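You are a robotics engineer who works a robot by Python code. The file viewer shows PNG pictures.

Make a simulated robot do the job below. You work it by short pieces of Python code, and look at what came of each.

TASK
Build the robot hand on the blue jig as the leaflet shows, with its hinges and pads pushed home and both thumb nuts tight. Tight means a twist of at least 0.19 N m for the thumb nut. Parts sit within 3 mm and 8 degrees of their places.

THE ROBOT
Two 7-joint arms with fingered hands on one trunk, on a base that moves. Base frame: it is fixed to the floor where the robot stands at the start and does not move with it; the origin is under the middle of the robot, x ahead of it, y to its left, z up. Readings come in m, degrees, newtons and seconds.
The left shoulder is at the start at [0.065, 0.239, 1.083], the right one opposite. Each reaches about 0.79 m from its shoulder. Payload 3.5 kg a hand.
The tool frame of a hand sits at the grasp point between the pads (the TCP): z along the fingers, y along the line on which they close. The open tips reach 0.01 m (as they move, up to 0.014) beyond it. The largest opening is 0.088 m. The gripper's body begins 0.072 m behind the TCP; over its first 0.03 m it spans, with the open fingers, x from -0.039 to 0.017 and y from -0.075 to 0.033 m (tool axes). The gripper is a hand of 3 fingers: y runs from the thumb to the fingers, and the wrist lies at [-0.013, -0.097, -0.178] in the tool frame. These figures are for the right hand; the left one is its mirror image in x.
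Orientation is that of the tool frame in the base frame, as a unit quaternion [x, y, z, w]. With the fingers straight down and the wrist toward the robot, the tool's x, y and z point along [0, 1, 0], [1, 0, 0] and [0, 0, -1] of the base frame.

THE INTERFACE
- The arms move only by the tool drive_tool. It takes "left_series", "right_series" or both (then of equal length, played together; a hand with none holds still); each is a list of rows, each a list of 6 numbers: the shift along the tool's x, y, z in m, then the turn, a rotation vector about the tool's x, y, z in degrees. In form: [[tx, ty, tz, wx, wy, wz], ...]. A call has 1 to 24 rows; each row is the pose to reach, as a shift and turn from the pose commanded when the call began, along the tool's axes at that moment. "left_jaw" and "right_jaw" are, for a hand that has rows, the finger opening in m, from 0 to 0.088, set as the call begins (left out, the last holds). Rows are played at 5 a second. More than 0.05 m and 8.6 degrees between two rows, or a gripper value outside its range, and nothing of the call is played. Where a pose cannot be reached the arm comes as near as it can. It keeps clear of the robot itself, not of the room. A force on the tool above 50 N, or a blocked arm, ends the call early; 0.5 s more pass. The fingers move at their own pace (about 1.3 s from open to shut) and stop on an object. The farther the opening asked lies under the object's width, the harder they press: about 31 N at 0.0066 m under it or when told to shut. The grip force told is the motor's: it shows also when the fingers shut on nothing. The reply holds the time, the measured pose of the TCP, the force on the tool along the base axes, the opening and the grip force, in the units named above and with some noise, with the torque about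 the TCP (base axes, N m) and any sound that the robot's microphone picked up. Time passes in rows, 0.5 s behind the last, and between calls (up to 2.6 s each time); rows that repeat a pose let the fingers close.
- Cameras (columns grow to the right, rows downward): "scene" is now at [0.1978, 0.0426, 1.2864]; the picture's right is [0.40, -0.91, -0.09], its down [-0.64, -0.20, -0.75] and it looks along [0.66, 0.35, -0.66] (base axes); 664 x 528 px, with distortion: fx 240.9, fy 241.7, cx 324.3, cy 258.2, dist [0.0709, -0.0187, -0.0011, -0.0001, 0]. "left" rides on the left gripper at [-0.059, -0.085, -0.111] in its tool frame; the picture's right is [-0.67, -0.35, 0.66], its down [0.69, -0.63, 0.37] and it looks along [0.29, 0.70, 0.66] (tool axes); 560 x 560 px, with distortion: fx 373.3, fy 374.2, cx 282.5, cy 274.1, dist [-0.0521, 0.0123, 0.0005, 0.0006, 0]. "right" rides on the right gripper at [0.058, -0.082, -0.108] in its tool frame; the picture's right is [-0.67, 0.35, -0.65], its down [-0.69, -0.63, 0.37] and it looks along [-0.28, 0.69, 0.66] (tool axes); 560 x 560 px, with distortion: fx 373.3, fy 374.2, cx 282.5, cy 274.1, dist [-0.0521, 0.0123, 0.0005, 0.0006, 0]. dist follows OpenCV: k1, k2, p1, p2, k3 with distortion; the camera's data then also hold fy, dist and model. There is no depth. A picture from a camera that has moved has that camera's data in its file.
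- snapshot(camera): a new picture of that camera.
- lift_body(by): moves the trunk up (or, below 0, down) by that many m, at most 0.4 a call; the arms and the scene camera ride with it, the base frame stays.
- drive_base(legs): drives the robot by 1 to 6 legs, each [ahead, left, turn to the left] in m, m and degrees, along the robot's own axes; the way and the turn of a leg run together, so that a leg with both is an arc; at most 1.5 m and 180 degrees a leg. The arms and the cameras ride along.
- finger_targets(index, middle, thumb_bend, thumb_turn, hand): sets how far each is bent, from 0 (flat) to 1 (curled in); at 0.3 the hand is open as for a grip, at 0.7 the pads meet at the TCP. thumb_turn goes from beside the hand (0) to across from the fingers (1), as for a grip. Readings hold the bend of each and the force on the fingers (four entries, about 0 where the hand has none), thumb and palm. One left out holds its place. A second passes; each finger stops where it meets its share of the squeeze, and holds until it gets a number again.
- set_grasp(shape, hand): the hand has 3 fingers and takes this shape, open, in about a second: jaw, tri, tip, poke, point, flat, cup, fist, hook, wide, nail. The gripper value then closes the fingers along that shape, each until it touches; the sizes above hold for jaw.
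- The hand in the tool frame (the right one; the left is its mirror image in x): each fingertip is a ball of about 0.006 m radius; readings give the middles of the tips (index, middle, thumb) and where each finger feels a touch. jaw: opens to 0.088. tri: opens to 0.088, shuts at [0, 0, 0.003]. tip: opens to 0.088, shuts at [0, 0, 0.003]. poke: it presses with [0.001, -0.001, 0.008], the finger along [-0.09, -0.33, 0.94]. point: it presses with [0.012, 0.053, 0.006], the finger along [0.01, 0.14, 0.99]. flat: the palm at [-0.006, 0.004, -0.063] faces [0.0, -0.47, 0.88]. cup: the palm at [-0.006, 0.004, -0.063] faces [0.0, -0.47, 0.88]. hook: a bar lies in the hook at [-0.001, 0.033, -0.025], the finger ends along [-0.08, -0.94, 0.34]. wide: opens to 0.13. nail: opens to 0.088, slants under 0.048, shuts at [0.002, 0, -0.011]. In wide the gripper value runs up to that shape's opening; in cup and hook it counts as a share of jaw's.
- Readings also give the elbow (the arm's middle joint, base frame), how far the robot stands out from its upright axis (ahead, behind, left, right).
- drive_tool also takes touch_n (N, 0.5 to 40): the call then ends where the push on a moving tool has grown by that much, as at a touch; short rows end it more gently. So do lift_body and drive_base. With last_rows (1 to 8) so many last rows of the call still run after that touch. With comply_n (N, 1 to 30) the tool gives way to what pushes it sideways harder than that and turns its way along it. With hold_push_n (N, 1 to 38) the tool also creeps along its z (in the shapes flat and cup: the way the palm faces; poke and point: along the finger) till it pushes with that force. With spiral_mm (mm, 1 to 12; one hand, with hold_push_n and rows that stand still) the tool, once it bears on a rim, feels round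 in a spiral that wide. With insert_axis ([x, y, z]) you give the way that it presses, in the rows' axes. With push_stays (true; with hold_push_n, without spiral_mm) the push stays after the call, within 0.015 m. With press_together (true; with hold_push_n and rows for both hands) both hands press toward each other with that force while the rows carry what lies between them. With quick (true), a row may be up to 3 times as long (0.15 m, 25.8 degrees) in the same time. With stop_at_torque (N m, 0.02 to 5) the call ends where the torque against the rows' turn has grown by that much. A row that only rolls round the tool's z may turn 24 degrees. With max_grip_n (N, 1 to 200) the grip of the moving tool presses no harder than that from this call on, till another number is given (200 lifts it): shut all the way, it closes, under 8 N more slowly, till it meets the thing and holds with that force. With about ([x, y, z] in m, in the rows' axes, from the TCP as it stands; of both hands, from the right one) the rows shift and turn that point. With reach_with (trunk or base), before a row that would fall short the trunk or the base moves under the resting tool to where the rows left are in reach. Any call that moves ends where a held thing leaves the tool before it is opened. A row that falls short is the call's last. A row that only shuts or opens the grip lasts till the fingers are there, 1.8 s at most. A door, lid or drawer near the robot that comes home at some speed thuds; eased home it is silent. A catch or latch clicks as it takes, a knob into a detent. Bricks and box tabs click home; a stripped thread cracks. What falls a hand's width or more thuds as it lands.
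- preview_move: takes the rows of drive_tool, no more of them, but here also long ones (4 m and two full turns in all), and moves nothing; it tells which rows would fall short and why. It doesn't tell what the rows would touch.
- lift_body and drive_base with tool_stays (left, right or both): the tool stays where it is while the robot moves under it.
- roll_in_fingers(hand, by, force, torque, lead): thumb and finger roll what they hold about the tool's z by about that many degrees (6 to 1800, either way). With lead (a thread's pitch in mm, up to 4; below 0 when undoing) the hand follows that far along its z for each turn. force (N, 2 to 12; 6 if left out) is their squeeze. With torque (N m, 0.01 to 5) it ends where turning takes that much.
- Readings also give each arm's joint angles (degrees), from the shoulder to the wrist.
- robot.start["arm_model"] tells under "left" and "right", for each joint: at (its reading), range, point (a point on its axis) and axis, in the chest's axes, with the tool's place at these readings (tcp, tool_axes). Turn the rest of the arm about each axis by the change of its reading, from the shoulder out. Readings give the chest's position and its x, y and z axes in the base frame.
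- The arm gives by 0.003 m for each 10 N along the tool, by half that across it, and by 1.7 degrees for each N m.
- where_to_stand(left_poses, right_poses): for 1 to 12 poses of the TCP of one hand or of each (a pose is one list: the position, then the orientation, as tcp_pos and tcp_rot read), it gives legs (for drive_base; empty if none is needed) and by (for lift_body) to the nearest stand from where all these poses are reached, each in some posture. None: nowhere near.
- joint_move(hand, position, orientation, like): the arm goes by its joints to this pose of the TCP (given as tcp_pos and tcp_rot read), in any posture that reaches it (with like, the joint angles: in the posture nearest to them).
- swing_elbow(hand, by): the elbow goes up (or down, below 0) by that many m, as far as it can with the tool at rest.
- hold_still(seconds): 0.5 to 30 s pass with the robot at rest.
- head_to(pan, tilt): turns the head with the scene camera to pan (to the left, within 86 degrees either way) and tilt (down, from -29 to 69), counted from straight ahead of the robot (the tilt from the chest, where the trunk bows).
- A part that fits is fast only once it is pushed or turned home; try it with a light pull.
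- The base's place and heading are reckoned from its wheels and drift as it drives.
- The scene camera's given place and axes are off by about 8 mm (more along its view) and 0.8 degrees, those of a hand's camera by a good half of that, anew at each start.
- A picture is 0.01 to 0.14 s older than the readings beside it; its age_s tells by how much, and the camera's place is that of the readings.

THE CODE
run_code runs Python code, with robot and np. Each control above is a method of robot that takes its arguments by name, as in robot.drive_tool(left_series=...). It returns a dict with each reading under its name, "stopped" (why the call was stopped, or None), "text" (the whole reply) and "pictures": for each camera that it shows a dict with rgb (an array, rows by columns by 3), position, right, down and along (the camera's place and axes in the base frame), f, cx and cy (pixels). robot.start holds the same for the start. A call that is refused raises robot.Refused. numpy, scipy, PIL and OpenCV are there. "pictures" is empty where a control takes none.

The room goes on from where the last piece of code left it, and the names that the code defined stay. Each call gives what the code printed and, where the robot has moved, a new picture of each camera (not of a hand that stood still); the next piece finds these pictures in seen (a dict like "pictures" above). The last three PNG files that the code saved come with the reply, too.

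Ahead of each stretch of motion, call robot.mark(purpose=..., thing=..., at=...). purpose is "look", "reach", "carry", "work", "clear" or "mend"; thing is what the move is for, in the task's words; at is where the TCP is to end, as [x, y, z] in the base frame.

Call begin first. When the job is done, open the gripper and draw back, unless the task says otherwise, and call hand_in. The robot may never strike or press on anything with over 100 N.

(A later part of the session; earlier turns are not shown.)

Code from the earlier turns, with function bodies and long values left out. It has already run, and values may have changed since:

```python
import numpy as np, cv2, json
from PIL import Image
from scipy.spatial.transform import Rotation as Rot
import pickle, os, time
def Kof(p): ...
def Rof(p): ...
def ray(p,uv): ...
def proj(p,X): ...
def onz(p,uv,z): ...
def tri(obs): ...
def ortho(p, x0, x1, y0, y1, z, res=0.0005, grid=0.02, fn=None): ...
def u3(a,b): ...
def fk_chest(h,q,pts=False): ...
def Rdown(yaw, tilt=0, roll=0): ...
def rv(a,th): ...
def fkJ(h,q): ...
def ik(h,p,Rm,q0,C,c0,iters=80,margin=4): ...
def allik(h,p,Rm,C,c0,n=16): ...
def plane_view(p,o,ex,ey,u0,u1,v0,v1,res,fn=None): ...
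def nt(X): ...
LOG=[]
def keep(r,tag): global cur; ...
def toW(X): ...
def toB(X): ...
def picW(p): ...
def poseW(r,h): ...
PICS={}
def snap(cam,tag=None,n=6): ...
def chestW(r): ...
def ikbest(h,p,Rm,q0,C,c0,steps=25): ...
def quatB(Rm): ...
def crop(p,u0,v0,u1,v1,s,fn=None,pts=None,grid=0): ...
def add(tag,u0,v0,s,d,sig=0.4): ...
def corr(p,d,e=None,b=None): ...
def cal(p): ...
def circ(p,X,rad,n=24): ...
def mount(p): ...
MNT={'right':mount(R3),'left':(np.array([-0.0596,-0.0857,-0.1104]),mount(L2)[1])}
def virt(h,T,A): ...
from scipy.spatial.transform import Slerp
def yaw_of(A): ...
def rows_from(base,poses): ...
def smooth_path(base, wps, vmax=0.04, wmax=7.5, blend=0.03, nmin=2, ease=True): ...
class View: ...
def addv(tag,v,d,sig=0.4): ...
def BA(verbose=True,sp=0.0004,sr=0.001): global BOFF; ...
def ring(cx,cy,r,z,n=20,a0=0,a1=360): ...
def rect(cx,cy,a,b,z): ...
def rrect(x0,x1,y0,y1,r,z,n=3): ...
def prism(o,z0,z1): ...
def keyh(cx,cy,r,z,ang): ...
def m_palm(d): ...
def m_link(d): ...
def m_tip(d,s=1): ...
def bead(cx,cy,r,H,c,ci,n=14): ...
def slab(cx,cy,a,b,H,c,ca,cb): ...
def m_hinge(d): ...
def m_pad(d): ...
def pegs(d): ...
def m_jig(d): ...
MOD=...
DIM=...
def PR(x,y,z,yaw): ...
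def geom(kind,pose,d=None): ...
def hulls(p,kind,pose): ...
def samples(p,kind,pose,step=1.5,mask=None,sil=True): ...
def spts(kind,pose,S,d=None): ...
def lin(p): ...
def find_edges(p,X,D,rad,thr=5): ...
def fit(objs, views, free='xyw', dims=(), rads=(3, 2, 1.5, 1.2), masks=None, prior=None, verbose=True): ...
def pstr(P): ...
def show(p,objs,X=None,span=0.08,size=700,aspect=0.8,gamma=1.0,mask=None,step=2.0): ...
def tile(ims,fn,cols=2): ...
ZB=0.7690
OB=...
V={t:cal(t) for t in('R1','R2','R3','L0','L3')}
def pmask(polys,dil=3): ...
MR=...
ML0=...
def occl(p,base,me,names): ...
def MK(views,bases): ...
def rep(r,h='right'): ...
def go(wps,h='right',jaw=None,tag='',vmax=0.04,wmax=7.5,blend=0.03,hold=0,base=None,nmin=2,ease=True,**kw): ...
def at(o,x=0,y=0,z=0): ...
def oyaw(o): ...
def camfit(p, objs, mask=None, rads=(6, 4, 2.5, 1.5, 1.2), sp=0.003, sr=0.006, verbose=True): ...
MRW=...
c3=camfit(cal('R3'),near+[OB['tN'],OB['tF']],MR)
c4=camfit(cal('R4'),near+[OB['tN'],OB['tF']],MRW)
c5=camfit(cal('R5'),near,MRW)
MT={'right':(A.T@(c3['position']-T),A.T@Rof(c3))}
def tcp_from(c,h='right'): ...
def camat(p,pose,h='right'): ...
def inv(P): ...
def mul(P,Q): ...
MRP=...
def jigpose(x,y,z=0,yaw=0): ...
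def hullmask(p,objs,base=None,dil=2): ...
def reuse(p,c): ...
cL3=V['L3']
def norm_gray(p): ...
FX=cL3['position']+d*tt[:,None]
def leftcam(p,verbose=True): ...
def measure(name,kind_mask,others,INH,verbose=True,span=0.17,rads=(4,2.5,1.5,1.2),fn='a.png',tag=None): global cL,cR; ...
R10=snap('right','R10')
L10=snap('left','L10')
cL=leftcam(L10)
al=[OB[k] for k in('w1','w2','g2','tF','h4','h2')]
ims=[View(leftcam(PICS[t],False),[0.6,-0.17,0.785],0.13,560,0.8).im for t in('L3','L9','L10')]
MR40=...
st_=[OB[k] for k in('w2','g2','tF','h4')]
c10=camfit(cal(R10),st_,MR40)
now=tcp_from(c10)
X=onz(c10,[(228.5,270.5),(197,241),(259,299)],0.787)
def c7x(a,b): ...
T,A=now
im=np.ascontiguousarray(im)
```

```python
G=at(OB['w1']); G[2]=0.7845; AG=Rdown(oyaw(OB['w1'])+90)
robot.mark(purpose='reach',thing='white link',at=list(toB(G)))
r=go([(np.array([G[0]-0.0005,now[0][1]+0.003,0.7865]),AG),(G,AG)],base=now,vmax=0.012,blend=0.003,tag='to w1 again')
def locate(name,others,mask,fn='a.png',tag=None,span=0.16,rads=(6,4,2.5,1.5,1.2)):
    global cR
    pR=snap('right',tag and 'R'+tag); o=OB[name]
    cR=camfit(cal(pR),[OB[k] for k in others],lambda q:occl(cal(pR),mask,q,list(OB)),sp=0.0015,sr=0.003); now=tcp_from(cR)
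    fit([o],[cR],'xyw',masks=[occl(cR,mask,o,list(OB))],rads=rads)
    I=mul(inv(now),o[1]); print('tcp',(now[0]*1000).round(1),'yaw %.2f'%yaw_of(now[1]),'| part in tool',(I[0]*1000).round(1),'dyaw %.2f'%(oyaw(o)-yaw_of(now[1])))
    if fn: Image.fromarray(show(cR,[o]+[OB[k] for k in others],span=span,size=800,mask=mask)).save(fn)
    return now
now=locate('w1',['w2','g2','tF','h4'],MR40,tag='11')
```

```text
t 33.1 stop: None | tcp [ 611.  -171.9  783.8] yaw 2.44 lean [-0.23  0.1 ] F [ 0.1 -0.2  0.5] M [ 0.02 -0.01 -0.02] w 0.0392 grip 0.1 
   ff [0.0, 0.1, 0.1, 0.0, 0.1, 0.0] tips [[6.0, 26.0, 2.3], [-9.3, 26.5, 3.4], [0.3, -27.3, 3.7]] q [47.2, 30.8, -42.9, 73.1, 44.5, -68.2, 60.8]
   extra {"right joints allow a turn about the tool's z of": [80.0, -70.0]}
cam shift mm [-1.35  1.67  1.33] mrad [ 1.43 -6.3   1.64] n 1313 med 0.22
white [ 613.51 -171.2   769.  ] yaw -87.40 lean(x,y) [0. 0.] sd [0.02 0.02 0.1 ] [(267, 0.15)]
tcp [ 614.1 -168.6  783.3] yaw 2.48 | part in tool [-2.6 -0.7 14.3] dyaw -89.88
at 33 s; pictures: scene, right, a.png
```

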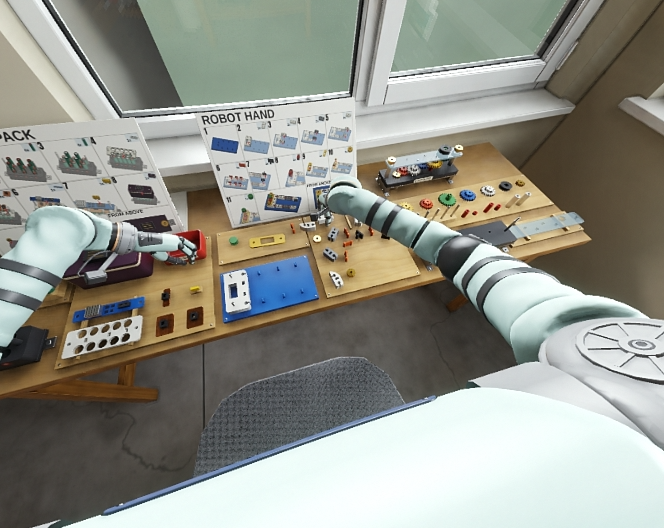

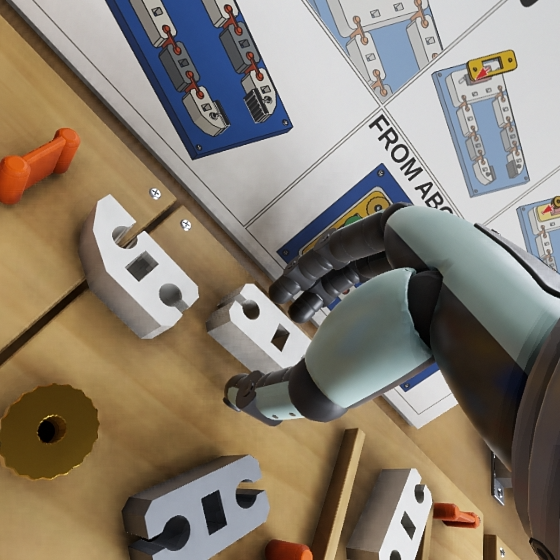

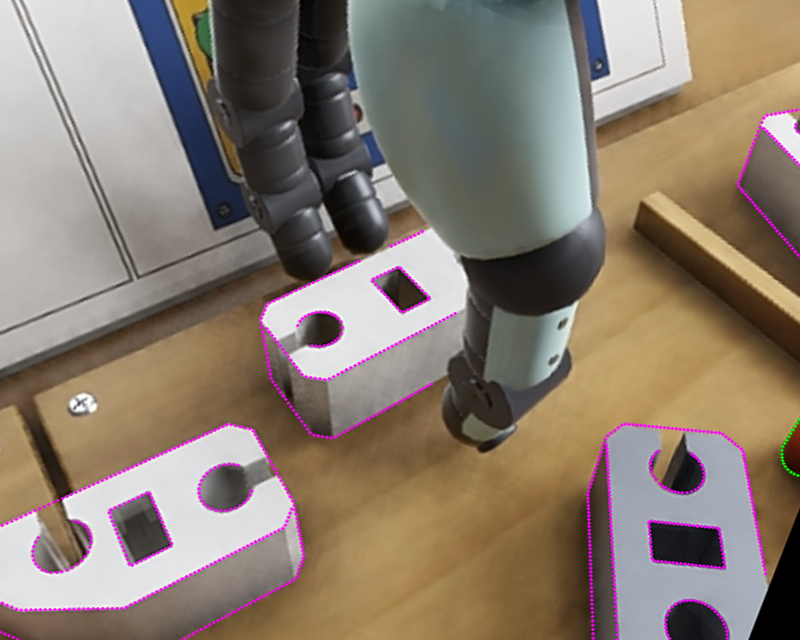

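```python
from scipy.sparse import lil_matrix
import copy
# record: (tag, starting camera, [(key,kind,pose)], mask, settled)
HOME={k:copy.deepcopy(o) for k,o in OB.items()}
HOME['palm']=['palm',PR(0.44056,-0.27007,ZB,31.4)]; HOME['w1b']=copy.deepcopy(OB['w1']); HOME['w1']=['white',PR(0.60628,-0.20129,ZB,-88.1)]
brd=['w2','g1','g2','tN','tF','h1','h2','h3','h4','h5','h6','p1','p2']
REC=[]
def record(tag,c,keys,mask,settled=False,extra=()):
    M=[]
    for k in keys:
        o=HOME[k]; m=np.zeros((560,560),np.uint8); d0=np.linalg.norm(o[1][0]-c['position'])
        for k2 in keys:
            o2=HOME[k2]
            if k2==k or o2[0]=='jig' or (np.linalg.norm(o2[1][0]-c['position'])>d0 and o[0]!='jig'): continue
            for h in hulls(c,*o2): cv2.fillConvexPoly(m,np.round(h).astype(np.int32),1)
        m=cv2.dilate(m,np.ones((5,5),np.uint8))>0
        if mask is not None: m|=mask
        if extra: m|=hullmask(c,extra,None,6)
        S=samples(c,o[0],o[1],step=3,mask=m)
        if len(S[0])<8: continue
        X,D=spts(o[0],o[1],S); e,n,w=find_edges(c,X,D,1.5); ok=w>0
        if ok.sum()<8: continue
        Xl=(X-o[1][0])@o[1][1]; M.append((k,Xl[ok],e[ok],n[ok],(w*np.sqrt(S[3]))[ok]))
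    REC[:]=[r for r in REC if r['tag']!=tag]; REC.append(dict(tag=tag,c=c,M=M,settled=settled))
onj=[['palm',jigpose(0,0,0)],['palm',jigpose(0,0,12)]]
def cf(tag,keys,mask,extra=()):
    c=cal(PICS[tag]); m=hullmask(c,extra,mask,6) if extra else mask
    return camfit(c,[HOME[k] for k in keys],m,sp=0.0015,sr=0.004,rads=(4,2.5,1.5),verbose=False)
allk=brd+['palm','w1','jig']
for t in('R1','R2'): record(t,V[t],allk,MR)
record('R3',c3,allk,MR,True); record('R4',c4,allk,MRW,True); record('R5',c5,['palm','g2','h4','h5','h6','p1'],MRW)
for t in('R7','R8','R9'): record(t,cf(t,['jig'],MRP,onj),['jig'],MRP,False,onj)
record('R10',c10,['w1b','w2','g2','tF','h4','h1','h2'],MR40); record('R11',cR,['w1b','w2','g2','tF','h1'],MR40)
record('L0',V['L0'],allk,ML0); record('L3',cL3,allk,None)
def dpose(P,e): return (P[0]+e[:3]*1e-3,Rot.from_rotvec(e[3:]*1e-3).as_matrix()@P[1])
def dloc(P,e): return (P[0]+P[1]@e[:3]*1e-3,P[1]@Rot.from_rotvec(e[3:]*1e-3).as_matrix())
def pdiff(P,Q): return np.r_[(P[0]-Q[0])*1e3,Rot.from_matrix(P[1]@Q[1].T).as_rotvec()*1e3]
def campose(c): return (c['position'],Rof(c))
def setcam(c,P): q=dict(c); q['position']=P[0]; q['right'],q['down'],q['along']=P[1].T; return q
NOM=MNT['right']
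def adjust():
    global NOM,ZB
    keys=sorted({m[0] for r in REC for m in r['M']}); nI=len(REC)
    iC=13; iO=iC+6*nI; N=iO+4*len(keys)
    def objp(x,k):
        e=x[iO+4*keys.index(k):][:4]; return dpose(HOME[k][1],np.array([e[0],e[1],e[3] if k=='jig' or k.startswith('J') else x[12],0,0,e[2]]))
    def blocks(x):
        mt=dloc(MT['right'],x[:6]); nm=dloc(NOM,x[6:12]); out=[]
        for i,r in enumerate(REC):
            P=dpose(campose(r['c']),x[iC+6*i:][:6]); c=setcam(r['c'],P); ci=list(range(iC+6*i,iC+6*i+6)); p=PICS[r['tag']]
            for k,Xl,e,n,w in r['M']:
                T,A=objp(x,k); j=iO+4*keys.index(k); d=((proj(c,Xl@A.T+T)-e)*n).sum(1)/0.25
                out.append((np.sign(d)*np.sqrt(np.log1p(d*d))*w*0.5,ci+[j,j+1,j+2,j+3,12]))
            if p['cam']=='right':
                tc=mul(P,inv(mt))
                out.append((pdiff(mul(tc,nm),campose(p))/np.r_[[0.8]*3,[1.5]*3],ci+list(range(12))))
                out.append((pdiff(tc,p['tcp'])/(np.r_[[0.3]*3,[1.]*3] if r['settled'] else np.r_[[2.5]*3,[3.]*3]),ci+list(range(6))))
            else: out.append((x[ci]/10,ci))
        out.append((x/30,None))
        return out
    b=blocks(np.zeros(N)); sp=lil_matrix((sum(len(a) for a,_ in b),N),dtype=int); k=0
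    for a,ix in b:
        if ix is None:
            for j in range(N): sp[k+j,j]=1
        else: sp[k:k+len(a),ix]=1
        k+=len(a)
    from scipy.optimize._numdiff import approx_derivative, group_columns
    sp=sp.tocsr(); gr=group_columns(sp); f=lambda x:np.concatenate([a for a,_ in blocks(x)]); x=np.zeros(N)
    for it in range(12):
        J=approx_derivative(f,x,method='2-point',abs_step=1e-3,sparsity=(sp,gr)); H=(J.T@J).toarray(); r0=f(x); dx=-np.linalg.solve(H,J.T@r0); s=1
        while (f(x+s*dx)**2).sum()>(r0**2).sum() and s>0.05: s/=2
        x=x+s*dx
        if abs(s*dx).max()<0.02: break
    sd=np.sqrt(np.diag(np.linalg.inv(H)))
    newH={k:objp(x,k) for k in keys}
    for k in keys: HOME[k][1]=newH[k]
    MT['right']=dloc(MT['right'],x[:6]); NOM=dloc(NOM,x[6:12]); ZB+=x[12]*1e-3
    print('mount',(MT['right'][0]*1000).round(2),'change',x[:6].round(2),'sd',sd[:6].round(2),'ZB',ZB,'nom',(NOM[0]*1000).round(2))
    for i,r in enumerate(REC):
        r['c']=setcam(r['c'],dpose(campose(r['c']),x[iC+6*i:][:6])); p=PICS[r['tag']]
        if p['cam']=='right':
            tc=tcp_from(r['c']); print(r['tag'],'vs cam',pdiff(mul(tc,NOM),campose(p)).round(1),'vs tcp',pdiff(tc,p['tcp']).round(1))
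        else: print(r['tag'],x[iC+6*i:][:6].round(2))
    print('jig',pstr(HOME['jig'][1]))
t0=time.time(); adjust(); print(time.time()-t0)
```

```text
mount [  61.41  -93.79 -154.47] change [ 22.38 -12.98 -24.     1.18   3.33   0.01] sd [1.7  1.07 1.82 1.28 0.91 1.26] ZB 0.8049617357343432 nom [  56.98  -83.19 -108.64]
R1 vs cam [-0.3 -1.3 -0.1  0.   1.1  0.4] vs tcp [ 1.8 -0.2 -1.8 -0.5  0.4  1.9]
R2 vs cam [-0.9 -1.5 -0.8 -0.8  2.  -0.9] vs tcp [ 1.5  0.1 -2.  -1.1  0.4  1.2]
R3 vs cam [ 0.5  0.6  0.  -0.8  0.5 -0. ] vs tcp [ 0.1 -0.1  0.  -0.5  0.1 -0.4]
R4 vs cam [ 1.7  0.5 -1.3 -0.5 -1.  -0.8] vs tcp [ 0.1 -0.1  0.1 -0.2  0.6 -0.5]
R5 vs cam [ 0.1  0.5  0.4 -0.4 -0.8  0.8] vs tcp [ 1.8  2.6 -1.9 -2.2 -1.7  0.7]
R7 vs cam [ 1.4 -0.3  0.3  0.9 -1.9 -1.7] vs tcp [ 3.  -0.3 -0.4 -1.7 -2.  -0.9]
R8 vs cam [-0.3  3.8 -1.2 -3.  -3.   1.4] vs tcp [ 2.4  2.7 -1.3 -5.3 -3.5  3.1]
R9 vs cam [ 0.3  2.2 -0.   1.9 -0.8  1.1] vs tcp [ 2.4  2.4  0.1  0.9 -2.   1.1]
R10 vs cam [-0.4 -0.3  1.4  0.5  0.5 -0.5] vs tcp [ 1.3  0.9 -0.6 -0.7 -0.4  0.7]
R11 vs cam [-0.5  0.5  2.   0.8 -0.3 -0.3] vs tcp [ 2.8  2.5 -0.1  0.1  1.  -0.5]
L0 [-0.46 -0.11 35.87 -0.24  0.17 -0.27]
L3 [-1.41  0.09 36.87  1.47 -1.34  2.04]
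jig [423.51  96.97 807.5 ] yaw -88.92 lean(x,y) [0. 0.]
2.7289159297943115
at 33 s; pictures: none, as the robot has not moved
```

```python
def adjust():
    global NOM,ZB
    keys=sorted({m[0] for r in REC for m in r['M']}); nI=len(REC)
    iC=13; iO=iC+6*nI; N=iO+4*len(keys)
    def objp(x,k):
        e=x[iO+4*keys.index(k):][:4]; return dpose(HOME[k][1],np.array([e[0],e[1],e[3] if k=='jig' or k.startswith('J') else x[12],0,0,e[2]]))
    def blocks(x):
        mt=dloc(MT['right'],x[:6]); nm=dloc(NOM,x[6:12]); out=[]
        for i,r in enumerate(REC):
            P=dpose(campose(r['c']),x[iC+6*i:][:6]); c=setcam(r['c'],P); ci=list(range(iC+6*i,iC+6*i+6)); p=PICS[r['tag']]
            for k,Xl,e,n,w in r['M']:
                T,A=objp(x,k); j=iO+4*keys.index(k); d=((proj(c,Xl@A.T+T)-e)*n).sum(1)/0.25
                out.append((np.sign(d)*np.sqrt(np.log1p(d*d))*w*0.5,ci+[j,j+1,j+2,j+3,12]))
            if p['cam']=='right':
                tc=mul(P,inv(mt))
                out.append((pdiff(mul(tc,nm),campose(p))/np.r_[[0.9]*3,[1.5]*3],ci+list(range(12))))
                out.append((pdiff(tc,p['tcp'])/(np.r_[[0.4]*3,[1.]*3] if r['settled'] else np.r_[[2.5]*3,[3.]*3]),ci+list(range(6))))
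            else: out.append((x[ci]/10,ci))
        out.append((np.array([(ZB*1000+x[12]-769.0)/0.05]),[12]))
        out.append((x/30,None))
        return out
    b=blocks(np.zeros(N)); sp=lil_matrix((sum(len(a) for a,_ in b),N),dtype=int); k=0
    for a,ix in b:
        if ix is None:
            for j in range(N): sp[k+j,j]=1
        else: sp[k:k+len(a),ix]=1
        k+=len(a)
    from scipy.optimize._numdiff import approx_derivative, group_columns
    sp=sp.tocsr(); gr=group_columns(sp); f=lambda x:np.concatenate([a for a,_ in blocks(x)]); x=np.zeros(N)
    for it in range(12):
        J=approx_derivative(f,x,method='2-point',abs_step=1e-3,sparsity=(sp,gr)); H=(J.T@J).toarray(); r0=f(x); dx=-np.linalg.solve(H,J.T@r0); s=1
        while (f(x+s*dx)**2).sum()>(r0**2).sum() and s>0.05: s/=2
        x=x+s*dx
        if abs(s*dx).max()<0.02: break
    sd=np.sqrt(np.diag(np.linalg.inv(H)))
    newH={k:objp(x,k) for k in keys}
    for k in keys: HOME[k][1]=newH[k]
    MT['right']=dloc(MT['right'],x[:6]); NOM=dloc(NOM,x[6:12]); ZB+=x[12]*1e-3
    print('mount',(MT['right'][0]*1000).round(2),'change',x[:6].round(2),'sd',sd[:6].round(2),'ZB',ZB,'nom',(NOM[0]*1000).round(2))
    for i,r in enumerate(REC):
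        r['c']=setcam(r['c'],dpose(campose(r['c']),x[iC+6*i:][:6])); p=PICS[r['tag']]
        if p['cam']=='right':
            tc=tcp_from(r['c']); print(r['tag'],'vs cam',pdiff(mul(tc,NOM),campose(p)).round(1),'vs tcp',pdiff(tc,p['tcp']).round(1))
    print('jig',pstr(HOME['jig'][1]))
dz=np.array([0,0,0.769-ZB]); ZB=0.769
for o in HOME.values():
    if o[1][0][2]>0.79: o[1]=(o[1][0]+dz,o[1][1])
for r_ in REC: r_['c']=setcam(r_['c'],(r_['c']['position']+dz,Rof(r_['c'])))
MT['right']=(MT['right'][0]-dz,MT['right'][1])
adjust()
for r_ in REC:
    keys=[m[0] for m in r_['M']]
RC={r_['tag']:r_['c'] for r_ in REC}
for t in('R1','R2'): record(t,RC[t],allk,MR)
record('R3',RC['R3'],allk,MR,True); record('R4',RC['R4'],allk,MRW,True); record('R5',RC['R5'],['palm','g2','h4','h5','h6','p1'],MRW)
record('R10',RC['R10'],['w1b','w2','g2','tF','h4','h1','h2'],MR40); record('R11',RC['R11'],['w1b','w2','g2','tF','h1'],MR40)
record('L0',RC['L0'],allk,ML0); record('L3',RC['L3'],allk,None)
adjust()
for k,o in HOME.items(): print(k,pstr(o[1]))
RC={r_['tag']:r_['c'] for r_ in REC}
c=RC['R11']; T,A=tcp_from(c); tips=np.array(cur['right_fingertips'])@A.T+T
crop(c,200,230,350,450,5,'a.png',np.vstack([circ(c,X,0.006) for X in tips]));
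```

```text
mount [  60.91  -92.49 -118.5 ] change [ 0.79 -0.48  1.05 -2.53  1.29  2.65] sd [0.38 0.58 0.39 1.35 0.94 1.33] ZB 0.7690099438279554 nom [  56.62  -83.15 -108.44]
R1 vs cam [ 0.2  0.  -0.1  0.5  0.5  1.1] vs tcp [ 2.3  1.7 -1.7  0.4  0.   2.6]
R2 vs cam [-0.6 -0.2 -0.8  0.   1.2 -0.2] vs tcp [ 1.9  1.9 -1.9  0.1 -0.1  1.9]
R3 vs cam [ 0.9  0.8 -0.2 -0.2  0.1 -0.1] vs tcp [ 0.2 -0.1  0.1 -0.4 -0.  -0.4]
R4 vs cam [ 2.1  0.7 -1.5  0.2 -1.3 -0.8] vs tcp [ 0.2 -0.2  0.1  0.1  0.5 -0.5]
R5 vs cam [ 0.5  0.6  0.2 -0.1 -1.4  0.6] vs tcp [ 2.   2.4 -1.9 -2.4 -2.1  0.5]
R7 vs cam [ 0.7  1.5  0.1  0.6 -1.9 -1.4] vs tcp [ 2.3  1.9 -0.4 -1.7 -1.8 -0.6]
R8 vs cam [-0.   0.3 -0.3  0.4 -1.1  0.8] vs tcp [ 2.2 -0.  -0.5 -1.4 -1.3  2.6]
R9 vs cam [ 0.8  0.3 -0.6  0.1 -0.4  0.8] vs tcp [ 2.7  0.7 -0.2 -0.6 -1.4  0.8]
R10 vs cam [-0.6  0.8  1.3  0.2  0.5 -0.6] vs tcp [ 1.   2.4 -0.5 -0.6 -0.1  0.7]
R11 vs cam [-0.6  1.4  1.9  0.5 -0.3 -0.4] vs tcp [ 2.6  3.7  0.   0.1  1.3 -0.6]
jig [425.23  98.09 771.52] yaw -89.12 lean(x,y) [0. 0.]
mount [  60.98  -92.32 -118.49] change [ 0.01 -0.15  0.11 -0.47  0.3   0.6 ] sd [0.38 0.58 0.39 1.35 0.94 1.33] ZB 0.7690099179428206 nom [  56.61  -83.15 -108.45]
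R7 vs cam [ 0.8  1.5  0.1  0.5 -1.9 -1.2] vs tcp [ 2.4  2.  -0.4 -1.7 -1.7 -0.3]
R8 vs cam [ 0.   0.3 -0.3  0.5 -1.1  0.9] vs tcp [ 2.3 -0.  -0.5 -1.4 -1.4  2.8]
R9 vs cam [ 0.9  0.3 -0.6  0.1 -0.4  1. ] vs tcp [ 2.8  0.7 -0.2 -0.6 -1.4  1.1]
R1 vs cam [ 0.2  0.1 -0.2  0.5  0.4  1.1] vs tcp [ 2.3  1.7 -1.7  0.4 -0.   2.7]
R2 vs cam [-0.6 -0.2 -0.8  0.   1.2 -0.1] vs tcp [ 1.9  2.  -1.9  0.2 -0.2  2.1]
R3 vs cam [ 0.9  0.8 -0.2 -0.1  0.1 -0.2] vs tcp [ 0.2 -0.1  0.1 -0.3 -0.  -0.5]
R4 vs cam [ 2.1  0.7 -1.4  0.2 -1.3 -1. ] vs tcp [ 0.2 -0.2  0.1  0.1  0.4 -0.6]
R5 vs cam [ 0.5  0.6  0.2 -0.1 -1.4  0.4] vs tcp [ 2.   2.4 -1.9 -2.3 -2.   0.5]
R10 vs cam [-0.8  0.7  1.3  0.2  0.5 -0.6] vs tcp [ 0.9  2.4 -0.5 -0.6 -0.1  0.8]
R11 vs cam [-0.7  1.4  2.   0.5 -0.2 -0.4] vs tcp [ 2.5  3.7  0.   0.1  1.4 -0.5]
jig [425.44  98.14 771.48] yaw -89.15 lean(x,y) [0. 0.]
palm [ 440.4  -268.92  769.01] yaw 31.06 lean(x,y) [0. 0.]
w1 [ 606.57 -201.15  769.01] yaw -88.34 lean(x,y) [0. 0.]
w2 [ 589.46 -275.73  769.01] yaw -15.99 lean(x,y) [0. 0.]
g1 [ 477.38 -149.78  769.01] yaw 33.12 lean(x,y) [0. 0.]
g2 [ 546.25 -179.16  769.01] yaw -38.49 lean(x,y) [0. 0.]
tN [ 394.24 -144.38  769.01] yaw 8.30 lean(x,y) [0. 0.]
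tF [ 592.29 -110.62  769.01] yaw 88.28 lean(x,y) [0. 0.]
jig [425.44  98.14 771.48] yaw -89.15 lean(x,y) [0. 0.]
h1 [596.98 -62.48 769.01] yaw 2.30 lean(x,y) [0. 0.]
h2 [ 617.67 -324.65  769.01] yaw -75.26 lean(x,y) [0. 0.]
h3 [ 530.56 -297.47  769.01] yaw -3.53 lean(x,y) [0. 0.]
h4 [ 540.33 -220.34  769.01] yaw 4.75 lean(x,y) [0. 0.]
h5 [ 501.08 -211.24  769.01] yaw -83.07 lean(x,y) [0. 0.]
h6 [ 460.46 -193.16  769.01] yaw -12.89 lean(x,y) [0. 0.]
p1 [ 519.92 -247.84  769.01] yaw -150.64 lean(x,y) [0. 0.]
p2 [ 509.16 -339.89  769.01] yaw 61.47 lean(x,y) [0. 0.]
w1b [ 614.05 -170.99  769.01] yaw -87.78 lean(x,y) [0. 0.]
at 33 s; pictures: a.png
```

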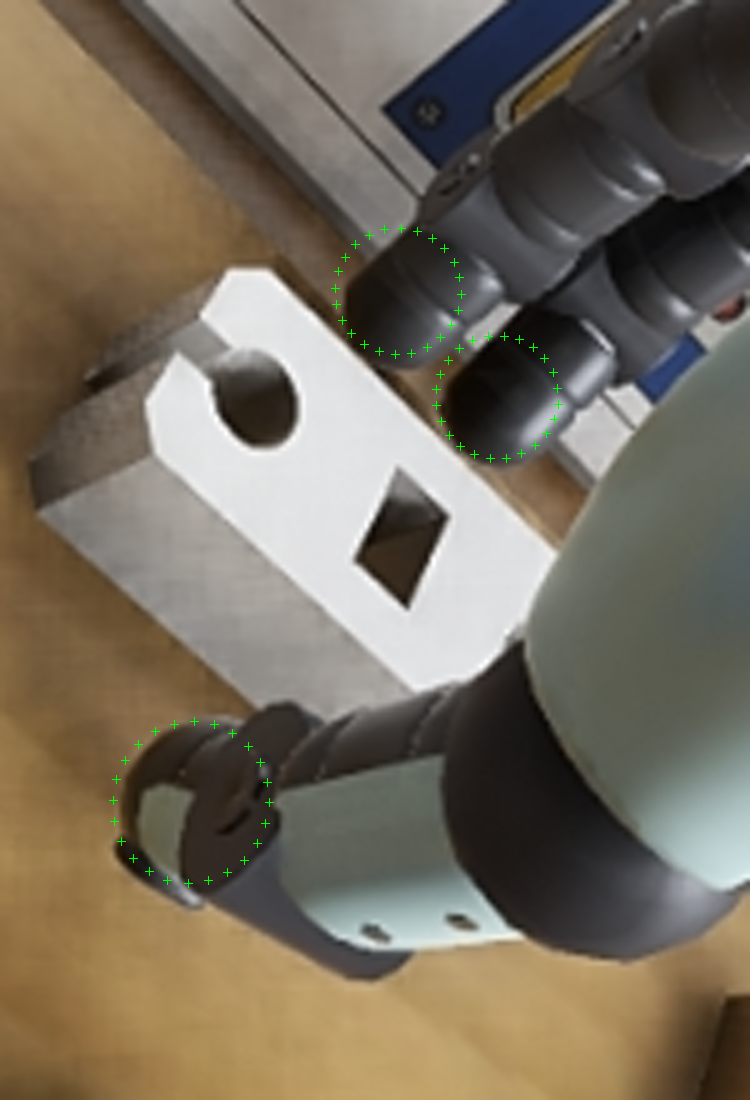

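```python
for k in brd+['jig']: OB[k][1]=HOME[k][1]
OB['w1'][1]=HOME['w1b'][1]; JP=OB['jig'][1]; OB['palm'][1]=jigpose(0,0,0)
old=campose(cL3); cL3=RC['L3']; FX=(FX-old[0])@old[1]@Rof(cL3).T+cL3['position']
def guess(p): return setcam(p,mul(mul(campose(p),inv(NOM)),MT['right']))
now=tcp_from(RC['R11'])
def play(base,pl,tag,**kw):
    rows=rows_from(base,pl); pv=robot.preview_move(right_series=rows)
    if not pv['text'].startswith('every row is in reach'): print('PREVIEW',pv['text']); raise RuntimeError('out of reach')
    r=keep(robot.drive_tool(right_series=rows,**kw),tag); rep(r); return r
def ideal_inh(name,now,ycen=(0,0)):
    # the part as the fingers will centre it: square to the closing line, its point ycen on that line's middle
    I=mul(inv(now),OB[name][1]); a=np.degrees(np.arctan2(I[1][1,0],I[1][0,0])); a=round(a/90)*90
    Rm=Rot.from_euler('z',a,degrees=True).as_matrix()@np.diag([1,-1,-1.]); c=np.array([*ycen,0])*1e-3
    p=I[0]+I[1]@c; p[1]=0; return (p-Rm@c,Rm)
def carry_path(now,tgt,zc=0.828,vmax=0.04,first=0.02):
    A0,A1=now[1],tgt[1]; sl=Slerp([0,1],Rot.from_matrix([A0,A1])); d=tgt[0]-now[0]; d[2]=0; u=d/np.linalg.norm(d)
    a=now[0]+[0,0,first]; b=np.r_[(now[0]+u*0.02)[:2],zc]; c=np.r_[(tgt[0]-u*0.015)[:2],max(zc-0.004,tgt[0][2]+0.012)]
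    return smooth_path(now,[(a,A0),(b,sl(0.06).as_matrix()),(c,sl(0.96).as_matrix()),tgt],vmax=vmax,blend=0.015)
INH=ideal_inh('w1',now); print(INH)
PLACE={'w1':jigpose(41,42),'w2':jigpose(41,-42),'g1':jigpose(94,42),'g2':jigpose(94,-42),'tF':jigpose(143,42),'tN':jigpose(143,-42)}
def above(P,dz): return (P[0]+[0,0,dz*1e-3],P[1])
tgt=mul(above(PLACE['w1'],24),inv(INH)); print(tgt[0],yaw_of(tgt[1]))
robot.mark(purpose='carry',thing='white link',at=list(toB(tgt[0]-[0,0,0.024])))
pl=[now]*4+[above(now,5)]+carry_path(above(now,5),tgt); print(len(pl))
r=play(now,pl,'carry w1',right_jaw=0.005,max_grip_n=12)
```

```text
(array([-0.0029,  0.    ,  0.0148]), array([[-1., -0.,  0.],
       [-0.,  1.,  0.],
       [ 0.,  0., -1.]]))
[0.468  0.0606 0.8103] 0.8458757070344096
14
t 37.0 stop: None | tcp [465.2  58.7 807.2] yaw 1.22 lean [0. 0.] F [-0.  -0.1  0.1] M [ 0.01 -0.02  0.01] w 0.0173 grip 11.7 
   ff [7.1, 3.3, 0.0, 0.0, 10.4, 0.0] tips [[5.9, 14.3, 2.9], [-9.7, 14.9, 3.0], [0.9, -15.5, 2.1]] q [44.1, 5.5, -53.6, 89.0, 34.0, -105.9, 98.0]
   extra {'right_touch': [[0.0061, 0.0112, 0.0032], [-0.0089, 0.0115, 0.0032], [0.0015, -0.0109, 0.0013]], "right joints allow a turn about the tool's z of": [30.0, -150.0]}
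at 37 s; pictures: scene, right
```

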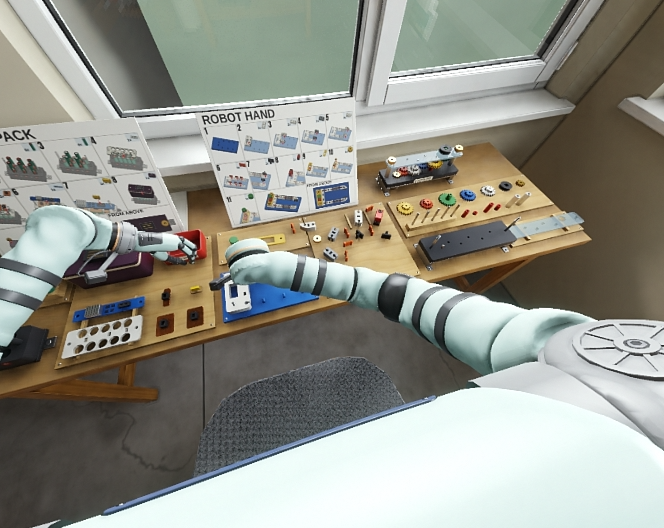

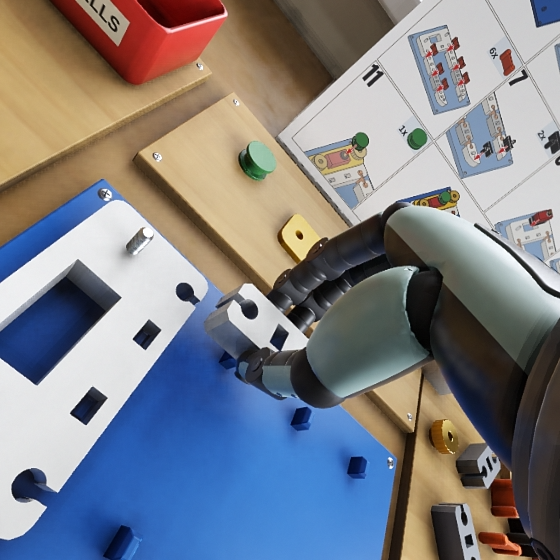

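```python
HB=[(560,262),(470,214),(400,200),(335,228),(322,240),(330,312),(306,345),(300,385),(312,406),(335,409),(345,403),(433,362),(445,395),(510,470),(520,560),(560,560)]
def handmask(c,tcp,tips=None,own=False,rad=0.0075):
    T,A=tcp; tips=np.array(cur['right_fingertips'] if tips is None else tips); m=np.zeros((560,560),np.uint8)
    ch=[]
    for k in(0,1):
        t=tips[k]; ch.append([(t,.0062),(t+[0,.008,-.009],rad),(t+[0,.016,-.033],rad+.001),(np.array([t[0]*1.4,.027,-.066]),.009),(np.array([t[0],-.02,-.095]),.014)])
    t=tips[2]; ch.append([(t,.0068),(t+[0,-.008,-.016],rad),(t+[-.002,-.011,-.043],rad+.001),(np.array([-.004,-.024,-.068]),.013)])
    for c_ in ch:
        for (a,ra),(b,rb) in zip(c_[:-1],c_[1:]):
            if own and b[2]<-0.06 and c_ is ch[2]: continue
            if own and b[2]<-0.08: continue
            uv=np.vstack([circ(c,A@a+T,ra,12),circ(c,A@b+T,rb,12)]); uv=uv[uv[:,0]>-5e3]
            if len(uv)>3: cv2.fillConvexPoly(m,np.round(cv2.convexHull(uv.astype(np.float32))).astype(np.int32),1)
    if own: cv2.fillPoly(m,[np.array(HB,np.int32)],1)
    return cv2.dilate(m,np.ones((3,3),np.uint8))>0
def farhandmask(c,tcp,held):
    # hide only the finger parts that stand before the held part
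    return None
def rcam(p,others,held=None,INH=None,verbose=True,sp=0.0015,sr=0.002):
    c=guess(p); hm=handmask(c,tcp_from(c),own=True); base=hm
    if held is not None: held[1]=mul(tcp_from(c),INH); base=hullmask(c,[held],hm,4)
    objs=[OB[k] for k in others]
    def mk(o):
        m=base.copy(); d0=np.linalg.norm(o[1][0]-c['position'])
        oc=[q for k,q in OB.items() if q is not o and q is not held and q[0]!='jig' and (o[0]=='jig' or np.linalg.norm(q[1][0]-c['position'])<d0)]
        return hullmask(c,oc,m,1) if oc else m
    MC={id(o):mk(o) for o in objs}
    return camfit(c,objs,lambda o:MC[id(o)],rads=(5,3,2,1.5,1.2),sp=sp,sr=sr,verbose=verbose),hm
def measure(name,others,INH,ref=None,span=0.09,rads=(6,4,2.5,1.5,1.2),fn='a.png',tag=None,free='xyzuvw',both=False,prior=None):
    global cR,cL,hmR,hmL
    pR=snap('right',tag and 'R'+tag); pL=snap('left',tag and 'L'+tag); o=OB[name]
    cR,hmR=rcam(pR,others,o,INH); cL=leftcam(pL,False); now=tcp_from(cR); o[1]=mul(now,INH); ref=ref or PLACE[name]
    hmL=handmask(cL,now,rad=0.0065)
    P0=o[1]
    fit([o],[cR,cL],free,masks=[hmR,hmL],rads=rads,verbose=False,prior=prior)
    fit([o],[cR,cL],free,masks=[hmR,hmL],rads=(1.5,1.2),prior=prior)
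    def rel(P): return pstr((P[0]-ref[0],P[1]@ref[1].T))
    print('OFF its place (W axes):',rel(o[1]),'| tcp',(now[0]*1000).round(1))
    if both:
        for c,m in((cR,hmR),(cL,hmL)):
            q=[o[0],o[1]]; fit([q],[c],'xyw' ,masks=[m],rads=(1.5,1.2),verbose=False); print('   single',rel(q[1]))
    if fn: tile([show(cR,[o]+[OB[k] for k in others],span=span,size=700,mask=hmR,step=3),show(cL,[o],span=span,size=700,mask=hmL)],fn)
    I=mul(inv(now),o[1]); print('   in tool',(I[0]*1000).round(1))
    return now,I
now,INH=measure('w1',['palm','jig'],INH,tag='12',both=True)
```

```text
cam shift mm [1.11 1.39 0.71] mrad [-2.96  5.92  3.03] n 1401 med 0.18
white [467.61  58.25 794.18] yaw -89.50 lean(x,y) [0.9  0.86] sd [0.05 0.03 0.04 0.08 0.14 0.11] [(189, 0.21), (147, 0.14)]
OFF its place (W axes): [-0.44  0.49 22.7 ] yaw -0.36 lean(x,y) [0.9  0.86] | tcp [468.7  60.4 808. ]
   single [-0.29  0.48 22.7 ] yaw 0.05 lean(x,y) [0.89 0.86]
   single [-0.55  0.51 22.7 ] yaw -0.33 lean(x,y) [0.9  0.86]
   in tool [-2.  -1.1 13.8]
at 37 s; pictures: a.png
```

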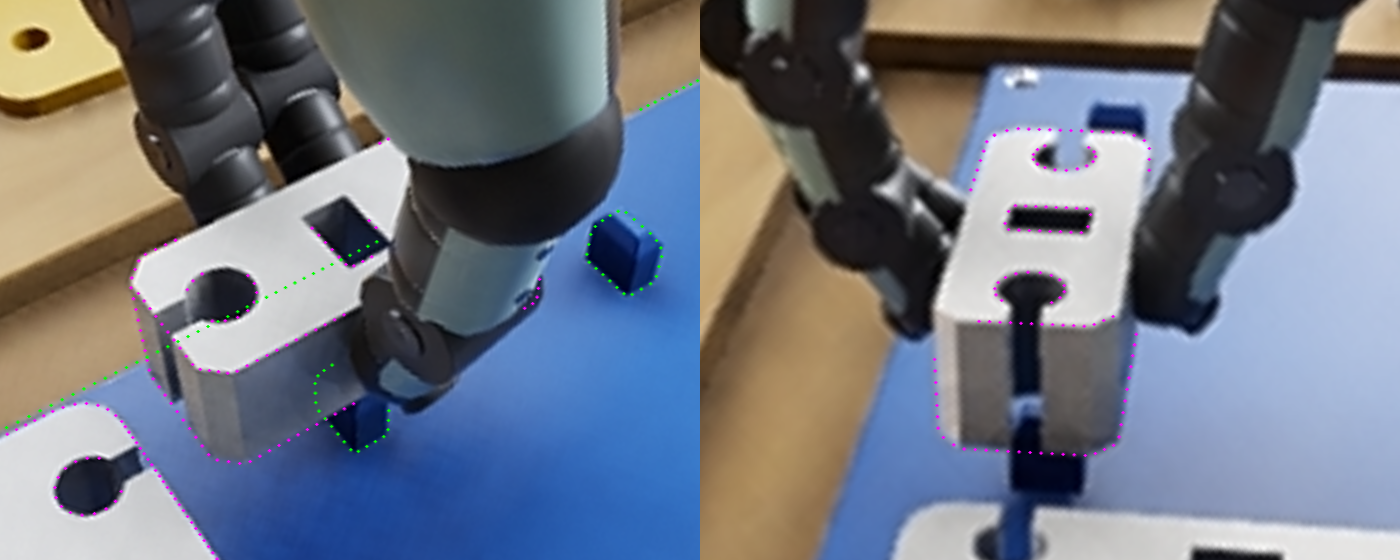

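```python
def lower(name,now,INH,zs,touch=8,tag='down',ref=None,**kw):
    ref=ref or PLACE[name]; pl=[mul(above(ref,z),inv(INH)) for z in zs]
    return play(now,pl,tag,touch_n=touch,**kw),pl[-1]
r,last=lower('w1',now,INH,[19,14.5,11,8.5,6,3.5,1,-0.7])
now,INH=measure('w1',['palm','jig'],INH,tag='13')
```

```text
t 39.1 stop: None | tcp [466.9  56.3 786.5] yaw 1.22 lean [1.03 0.55] F [0.  0.2 0.6] M [ 0.03 -0.01  0.02] w 0.0178 grip 12.0 
   ff [7.0, 3.8, 0.1, 0.1, 11.0, 0.0] tips [[5.9, 14.3, 2.9], [-9.7, 14.9, 3.0], [0.1, -15.1, 1.9]] q [43.2, 6.3, -56.1, 86.7, 30.1, -99.9, 98.0]
   extra {'right_touch': [[0.0064, 0.01, 0.0026], [-0.0094, 0.011, 0.0034], [0.0007, -0.0111, 0.0023]], "right joints allow a turn about the tool's z of": [30.0, -140.0]}
cam shift mm [0.28 0.56 0.2 ] mrad [-1.18  2.11  3.12] n 1320 med 0.21
white [467.84  57.52 771.66] yaw -88.10 lean(x,y) [-0.01  0.12] sd [0.06 0.03 0.04 0.08 0.15 0.12] [(187, 0.17), (121, 0.12)]
OFF its place (W axes): [-0.2  -0.24  0.18] yaw 1.05 lean(x,y) [-0.01  0.12] | tcp [468.7  59.8 785.1]
   in tool [-2.4 -1.1 13.4]
at 39 s; pictures: scene, right, a.png
```

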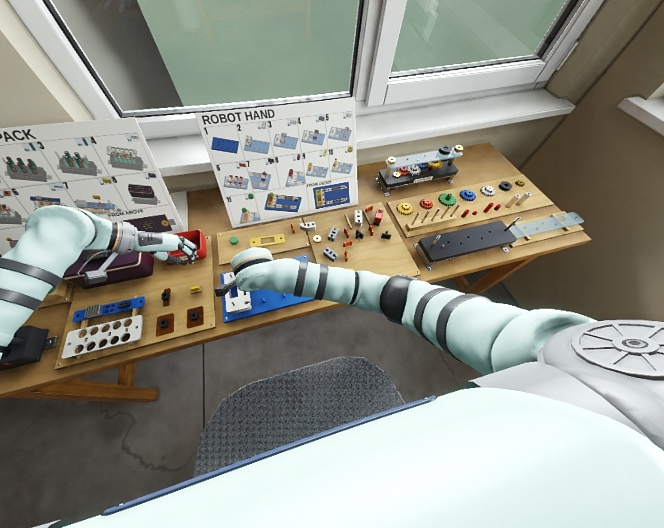

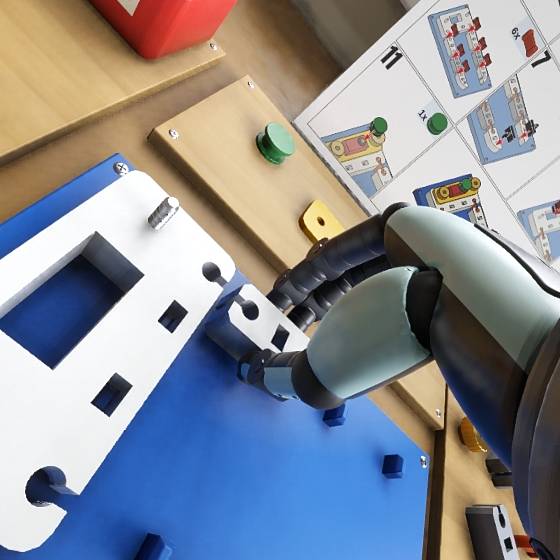

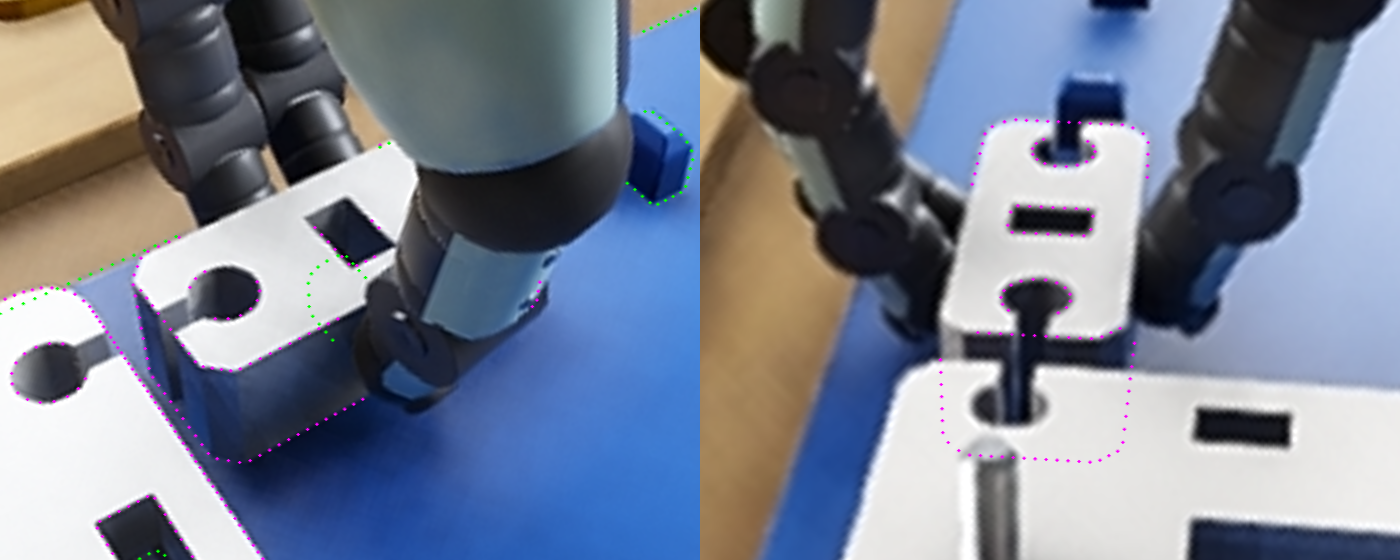

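```python
def m_box(d): return [prism(rect(0,0,d['l'],d['w'],0),0,d['H'])],[rect(0,0,d['l'],d['w'],d['H'])]
MOD['strip']=m_box; DIM['strip']=dict(l=58,w=5,H=6)
def m_servo(d):
    return [prism(rect(0,0,d['l'],d['w'],0),0,d['H']),prism(rect(0,0,d['fl'],d['w'],0),d['f0'],d['f1']),np.vstack([ring(d['sx'],0,d['br'],d['H'],12),ring(d['sx'],0,d['br'],d['H']+d['bh'],12)]),np.vstack([ring(d['sx'],0,d['sr'],d['H'],10),ring(d['sx'],0,d['sr'],d['sh']-1,10),ring(d['sx'],0,d['sr']-1,d['sh'],10)])],[rect(0,0,d['l'],d['w'],d['H'])]
MOD['servo']=m_servo; DIM['servo']=dict(l=40,w=20,H=36,fl=54,f0=18,f1=20.5,sx=10,br=6.5,bh=2,sr=2.8,sh=46)
def m_nut(d): return [np.vstack([ring(0,0,d['r'],d['h0'],20),ring(0,0,d['r'],d['H'],20)]),np.vstack([ring(0,0,d['r0'],0,16),ring(0,0,d['r0'],d['h0'],16)])],[ring(0,0,d['r'],d['H'],20),ring(0,0,d['ri'],d['H'],12)]
MOD['nut']=m_nut; DIM['nut']=dict(r=12,h0=4,H=14,r0=7.5,ri=3)
OB['s1']=['strip',PR(0.592,-0.242,ZB,0)]; OB['s2']=['strip',PR(0.593,-0.307,ZB,0)]
OB['n1']=['nut',PR(0.4045,-0.1897,ZB,0)]; OB['n2']=['nut',PR(0.5387,-0.1257,ZB,0)]
X=tri([(RC['L0'],u3(1141,259)),(cal('R0'),u3(479,366))])[0]; print(X)
OB['servo']=['servo',PR(0.574,-0.341,ZB,-28)]
ob=[OB[k] for k in('s1','s2','servo','n1','n2')]
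tile([show(RC['R10'],ob,X=[0.59,-0.29,0.78],span=0.14,size=800),show(RC['L0'],ob,X=[0.59,-0.29,0.78],span=0.17,size=800),show(RC['L3'],ob,X=[0.59,-0.29,0.78],span=0.14,size=800),show(cal('R0'),ob,X=[0.59,-0.29,0.78],span=0.17,size=800)],'a.png')
```

```text
[ 0.5756 -0.3406  0.814 ]
at 39 s; pictures: a.png
```

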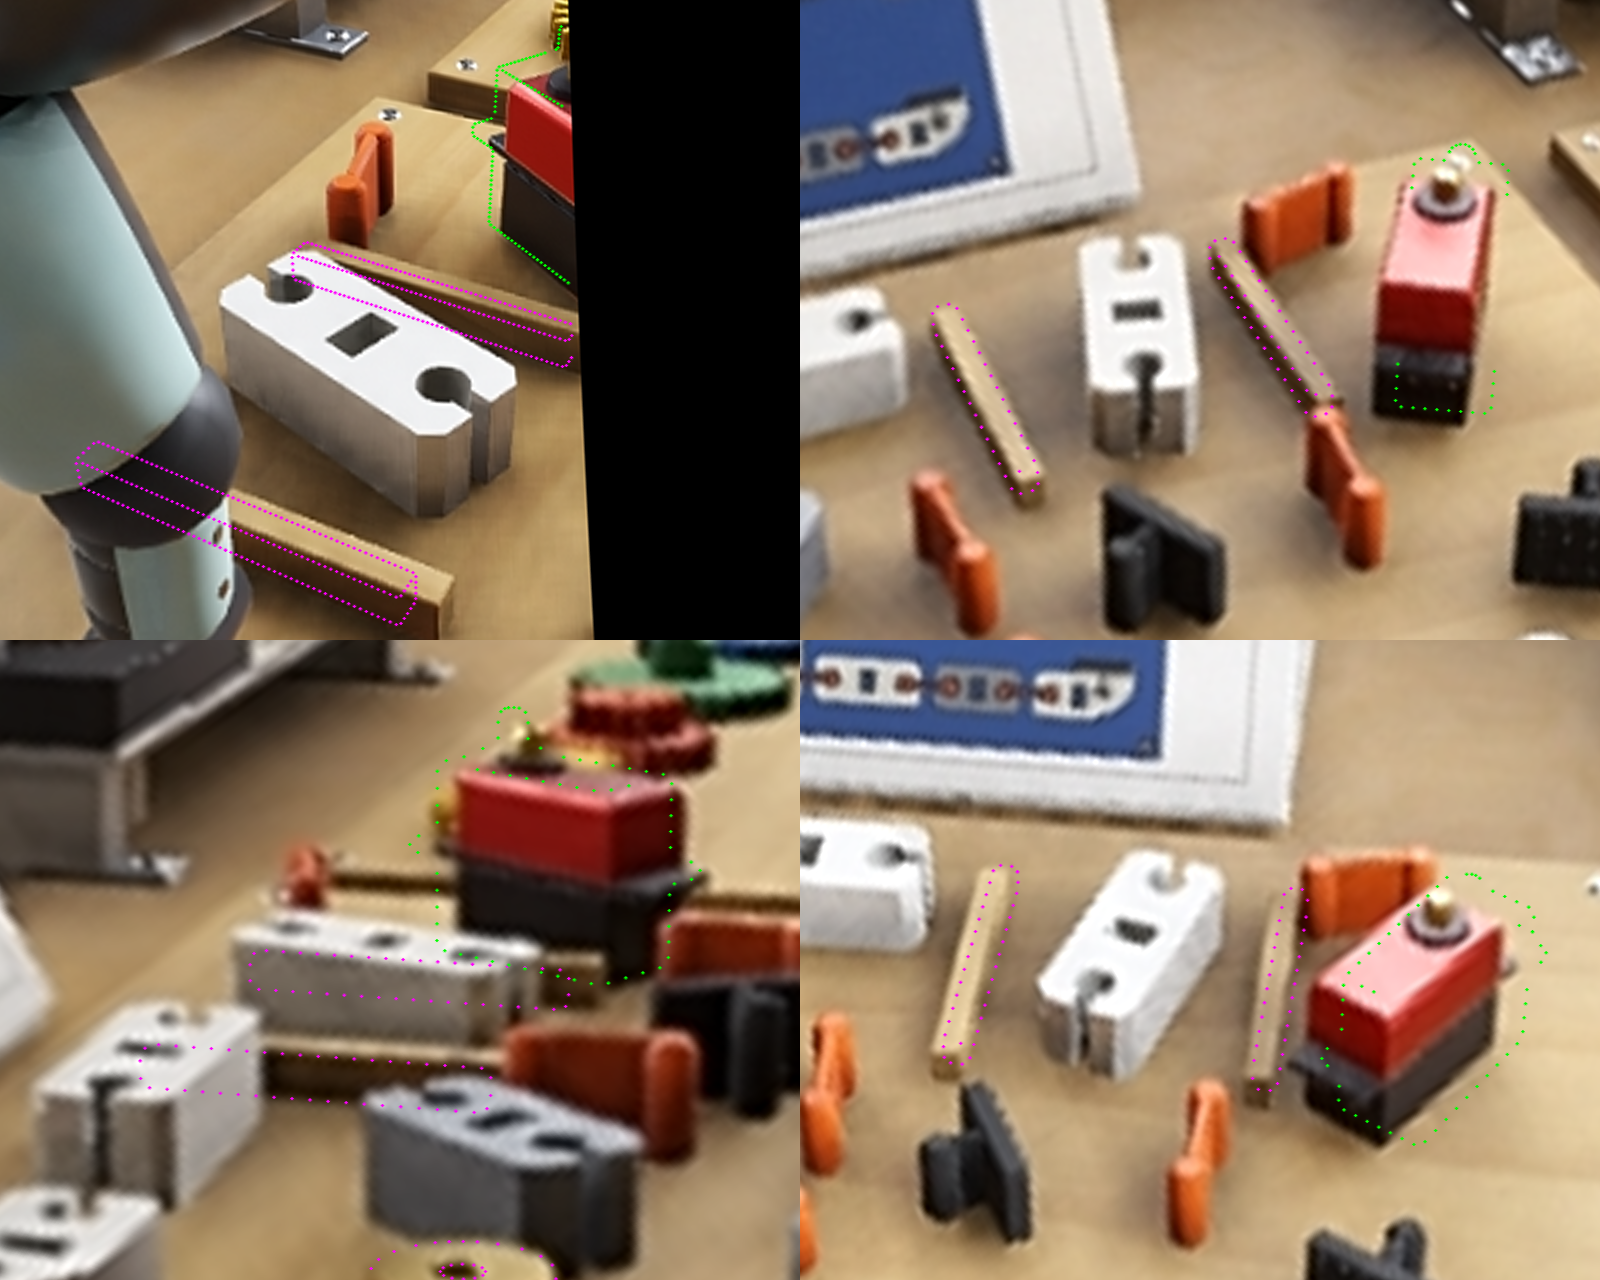

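```python
DIM['strip']=dict(l=60,w=4,H=8); OB['s1'][1]=PR(0.588,-0.2415,ZB,1); OB['s2'][1]=PR(0.589,-0.3075,ZB,1)
OB['servo'][1]=PR(0.5700,-0.3360,ZB,-28); DIM['servo'].update(sh=45)
VV=[RC['R10'],RC['L0'],RC['L3'],RC['R1'],RC['R3']]; MM=[MR40,ML0,None,MR,MR]
fit([OB['s1'],OB['s2']],VV,'xyw',[('strip',k) for k in 'lwH'],masks=MK(VV,MM))
fit([OB['servo']],VV,'xyw',[('servo',k) for k in DIM['servo']],masks=MK(VV,MM),rads=(4,3,2,1.5,1.2))
VV2=[RC['R11'],RC['L0'],RC['L3'],RC['R1'],RC['R3']]
fit([OB['n1'],OB['n2']],VV2,'xy',[('nut',k) for k in DIM['nut']],masks=MK(VV2,MM))
ob=[OB[k] for k in('s1','s2','servo','n1','n2')]
tile([show(RC['R10'],ob,X=[0.59,-0.29,0.78],span=0.14,size=600),show(RC['L0'],ob,X=[0.59,-0.29,0.78],span=0.17,size=600),show(RC['L3'],ob,X=[0.59,-0.29,0.78],span=0.14,size=600),show(RC['R1'],ob,X=[0.57,-0.32,0.79],span=0.12,size=600)],'a.png')
```

```text
strip [ 586.43 -241.04  769.01] yaw 0.84 lean(x,y) [0. 0.] sd [0.16 0.04 0.09] [(138, 0.1), (68, 0.11), (40, 0.22), (44, 0.17)]
strip [ 587.69 -306.01  769.01] yaw 0.73 lean(x,y) [0. 0.] sd [0.19 0.05 0.09] [(160, 0.1), (62, 0.14), (12, 0.18), (38, 0.2)]
{'strip.l': 59.44, 'strip.w': 5.47, 'strip.H': 9.12}
servo [ 570.91 -336.37  769.01] yaw -32.16 lean(x,y) [0. 0.] sd [0.1  0.08 0.24] [(107, 0.11), (61, 0.42), (60, 0.47), (55, 0.38)]
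{'servo.l': 40.83, 'servo.w': 17.99, 'servo.H': 33.63, 'servo.fl': 52.36, 'servo.f0': 17.64, 'servo.f1': 19.89, 'servo.sx': 11.15, 'servo.br': 5.57, 'servo.bh': 3.22, 'servo.sr': 2.04, 'servo.sh': 45.0}
nut [ 404.62 -189.51  769.01] yaw 0.00 lean(x,y) [0. 0.] sd [0.05 0.05] [(57, 0.14), (50, 0.21), (49, 0.15), (83, 0.17)]
nut [ 538.98 -125.77  769.01] yaw 0.00 lean(x,y) [0. 0.] sd [0.02 0.02] [(198, 0.58), (40, 0.22), (68, 0.13), (38, 0.1), (64, 0.18)]
{'nut.r': 11.91, 'nut.h0': 5.12, 'nut.H': 13.93, 'nut.r0': 7.5, 'nut.ri': 3.11}
at 39 s; pictures: a.png
```

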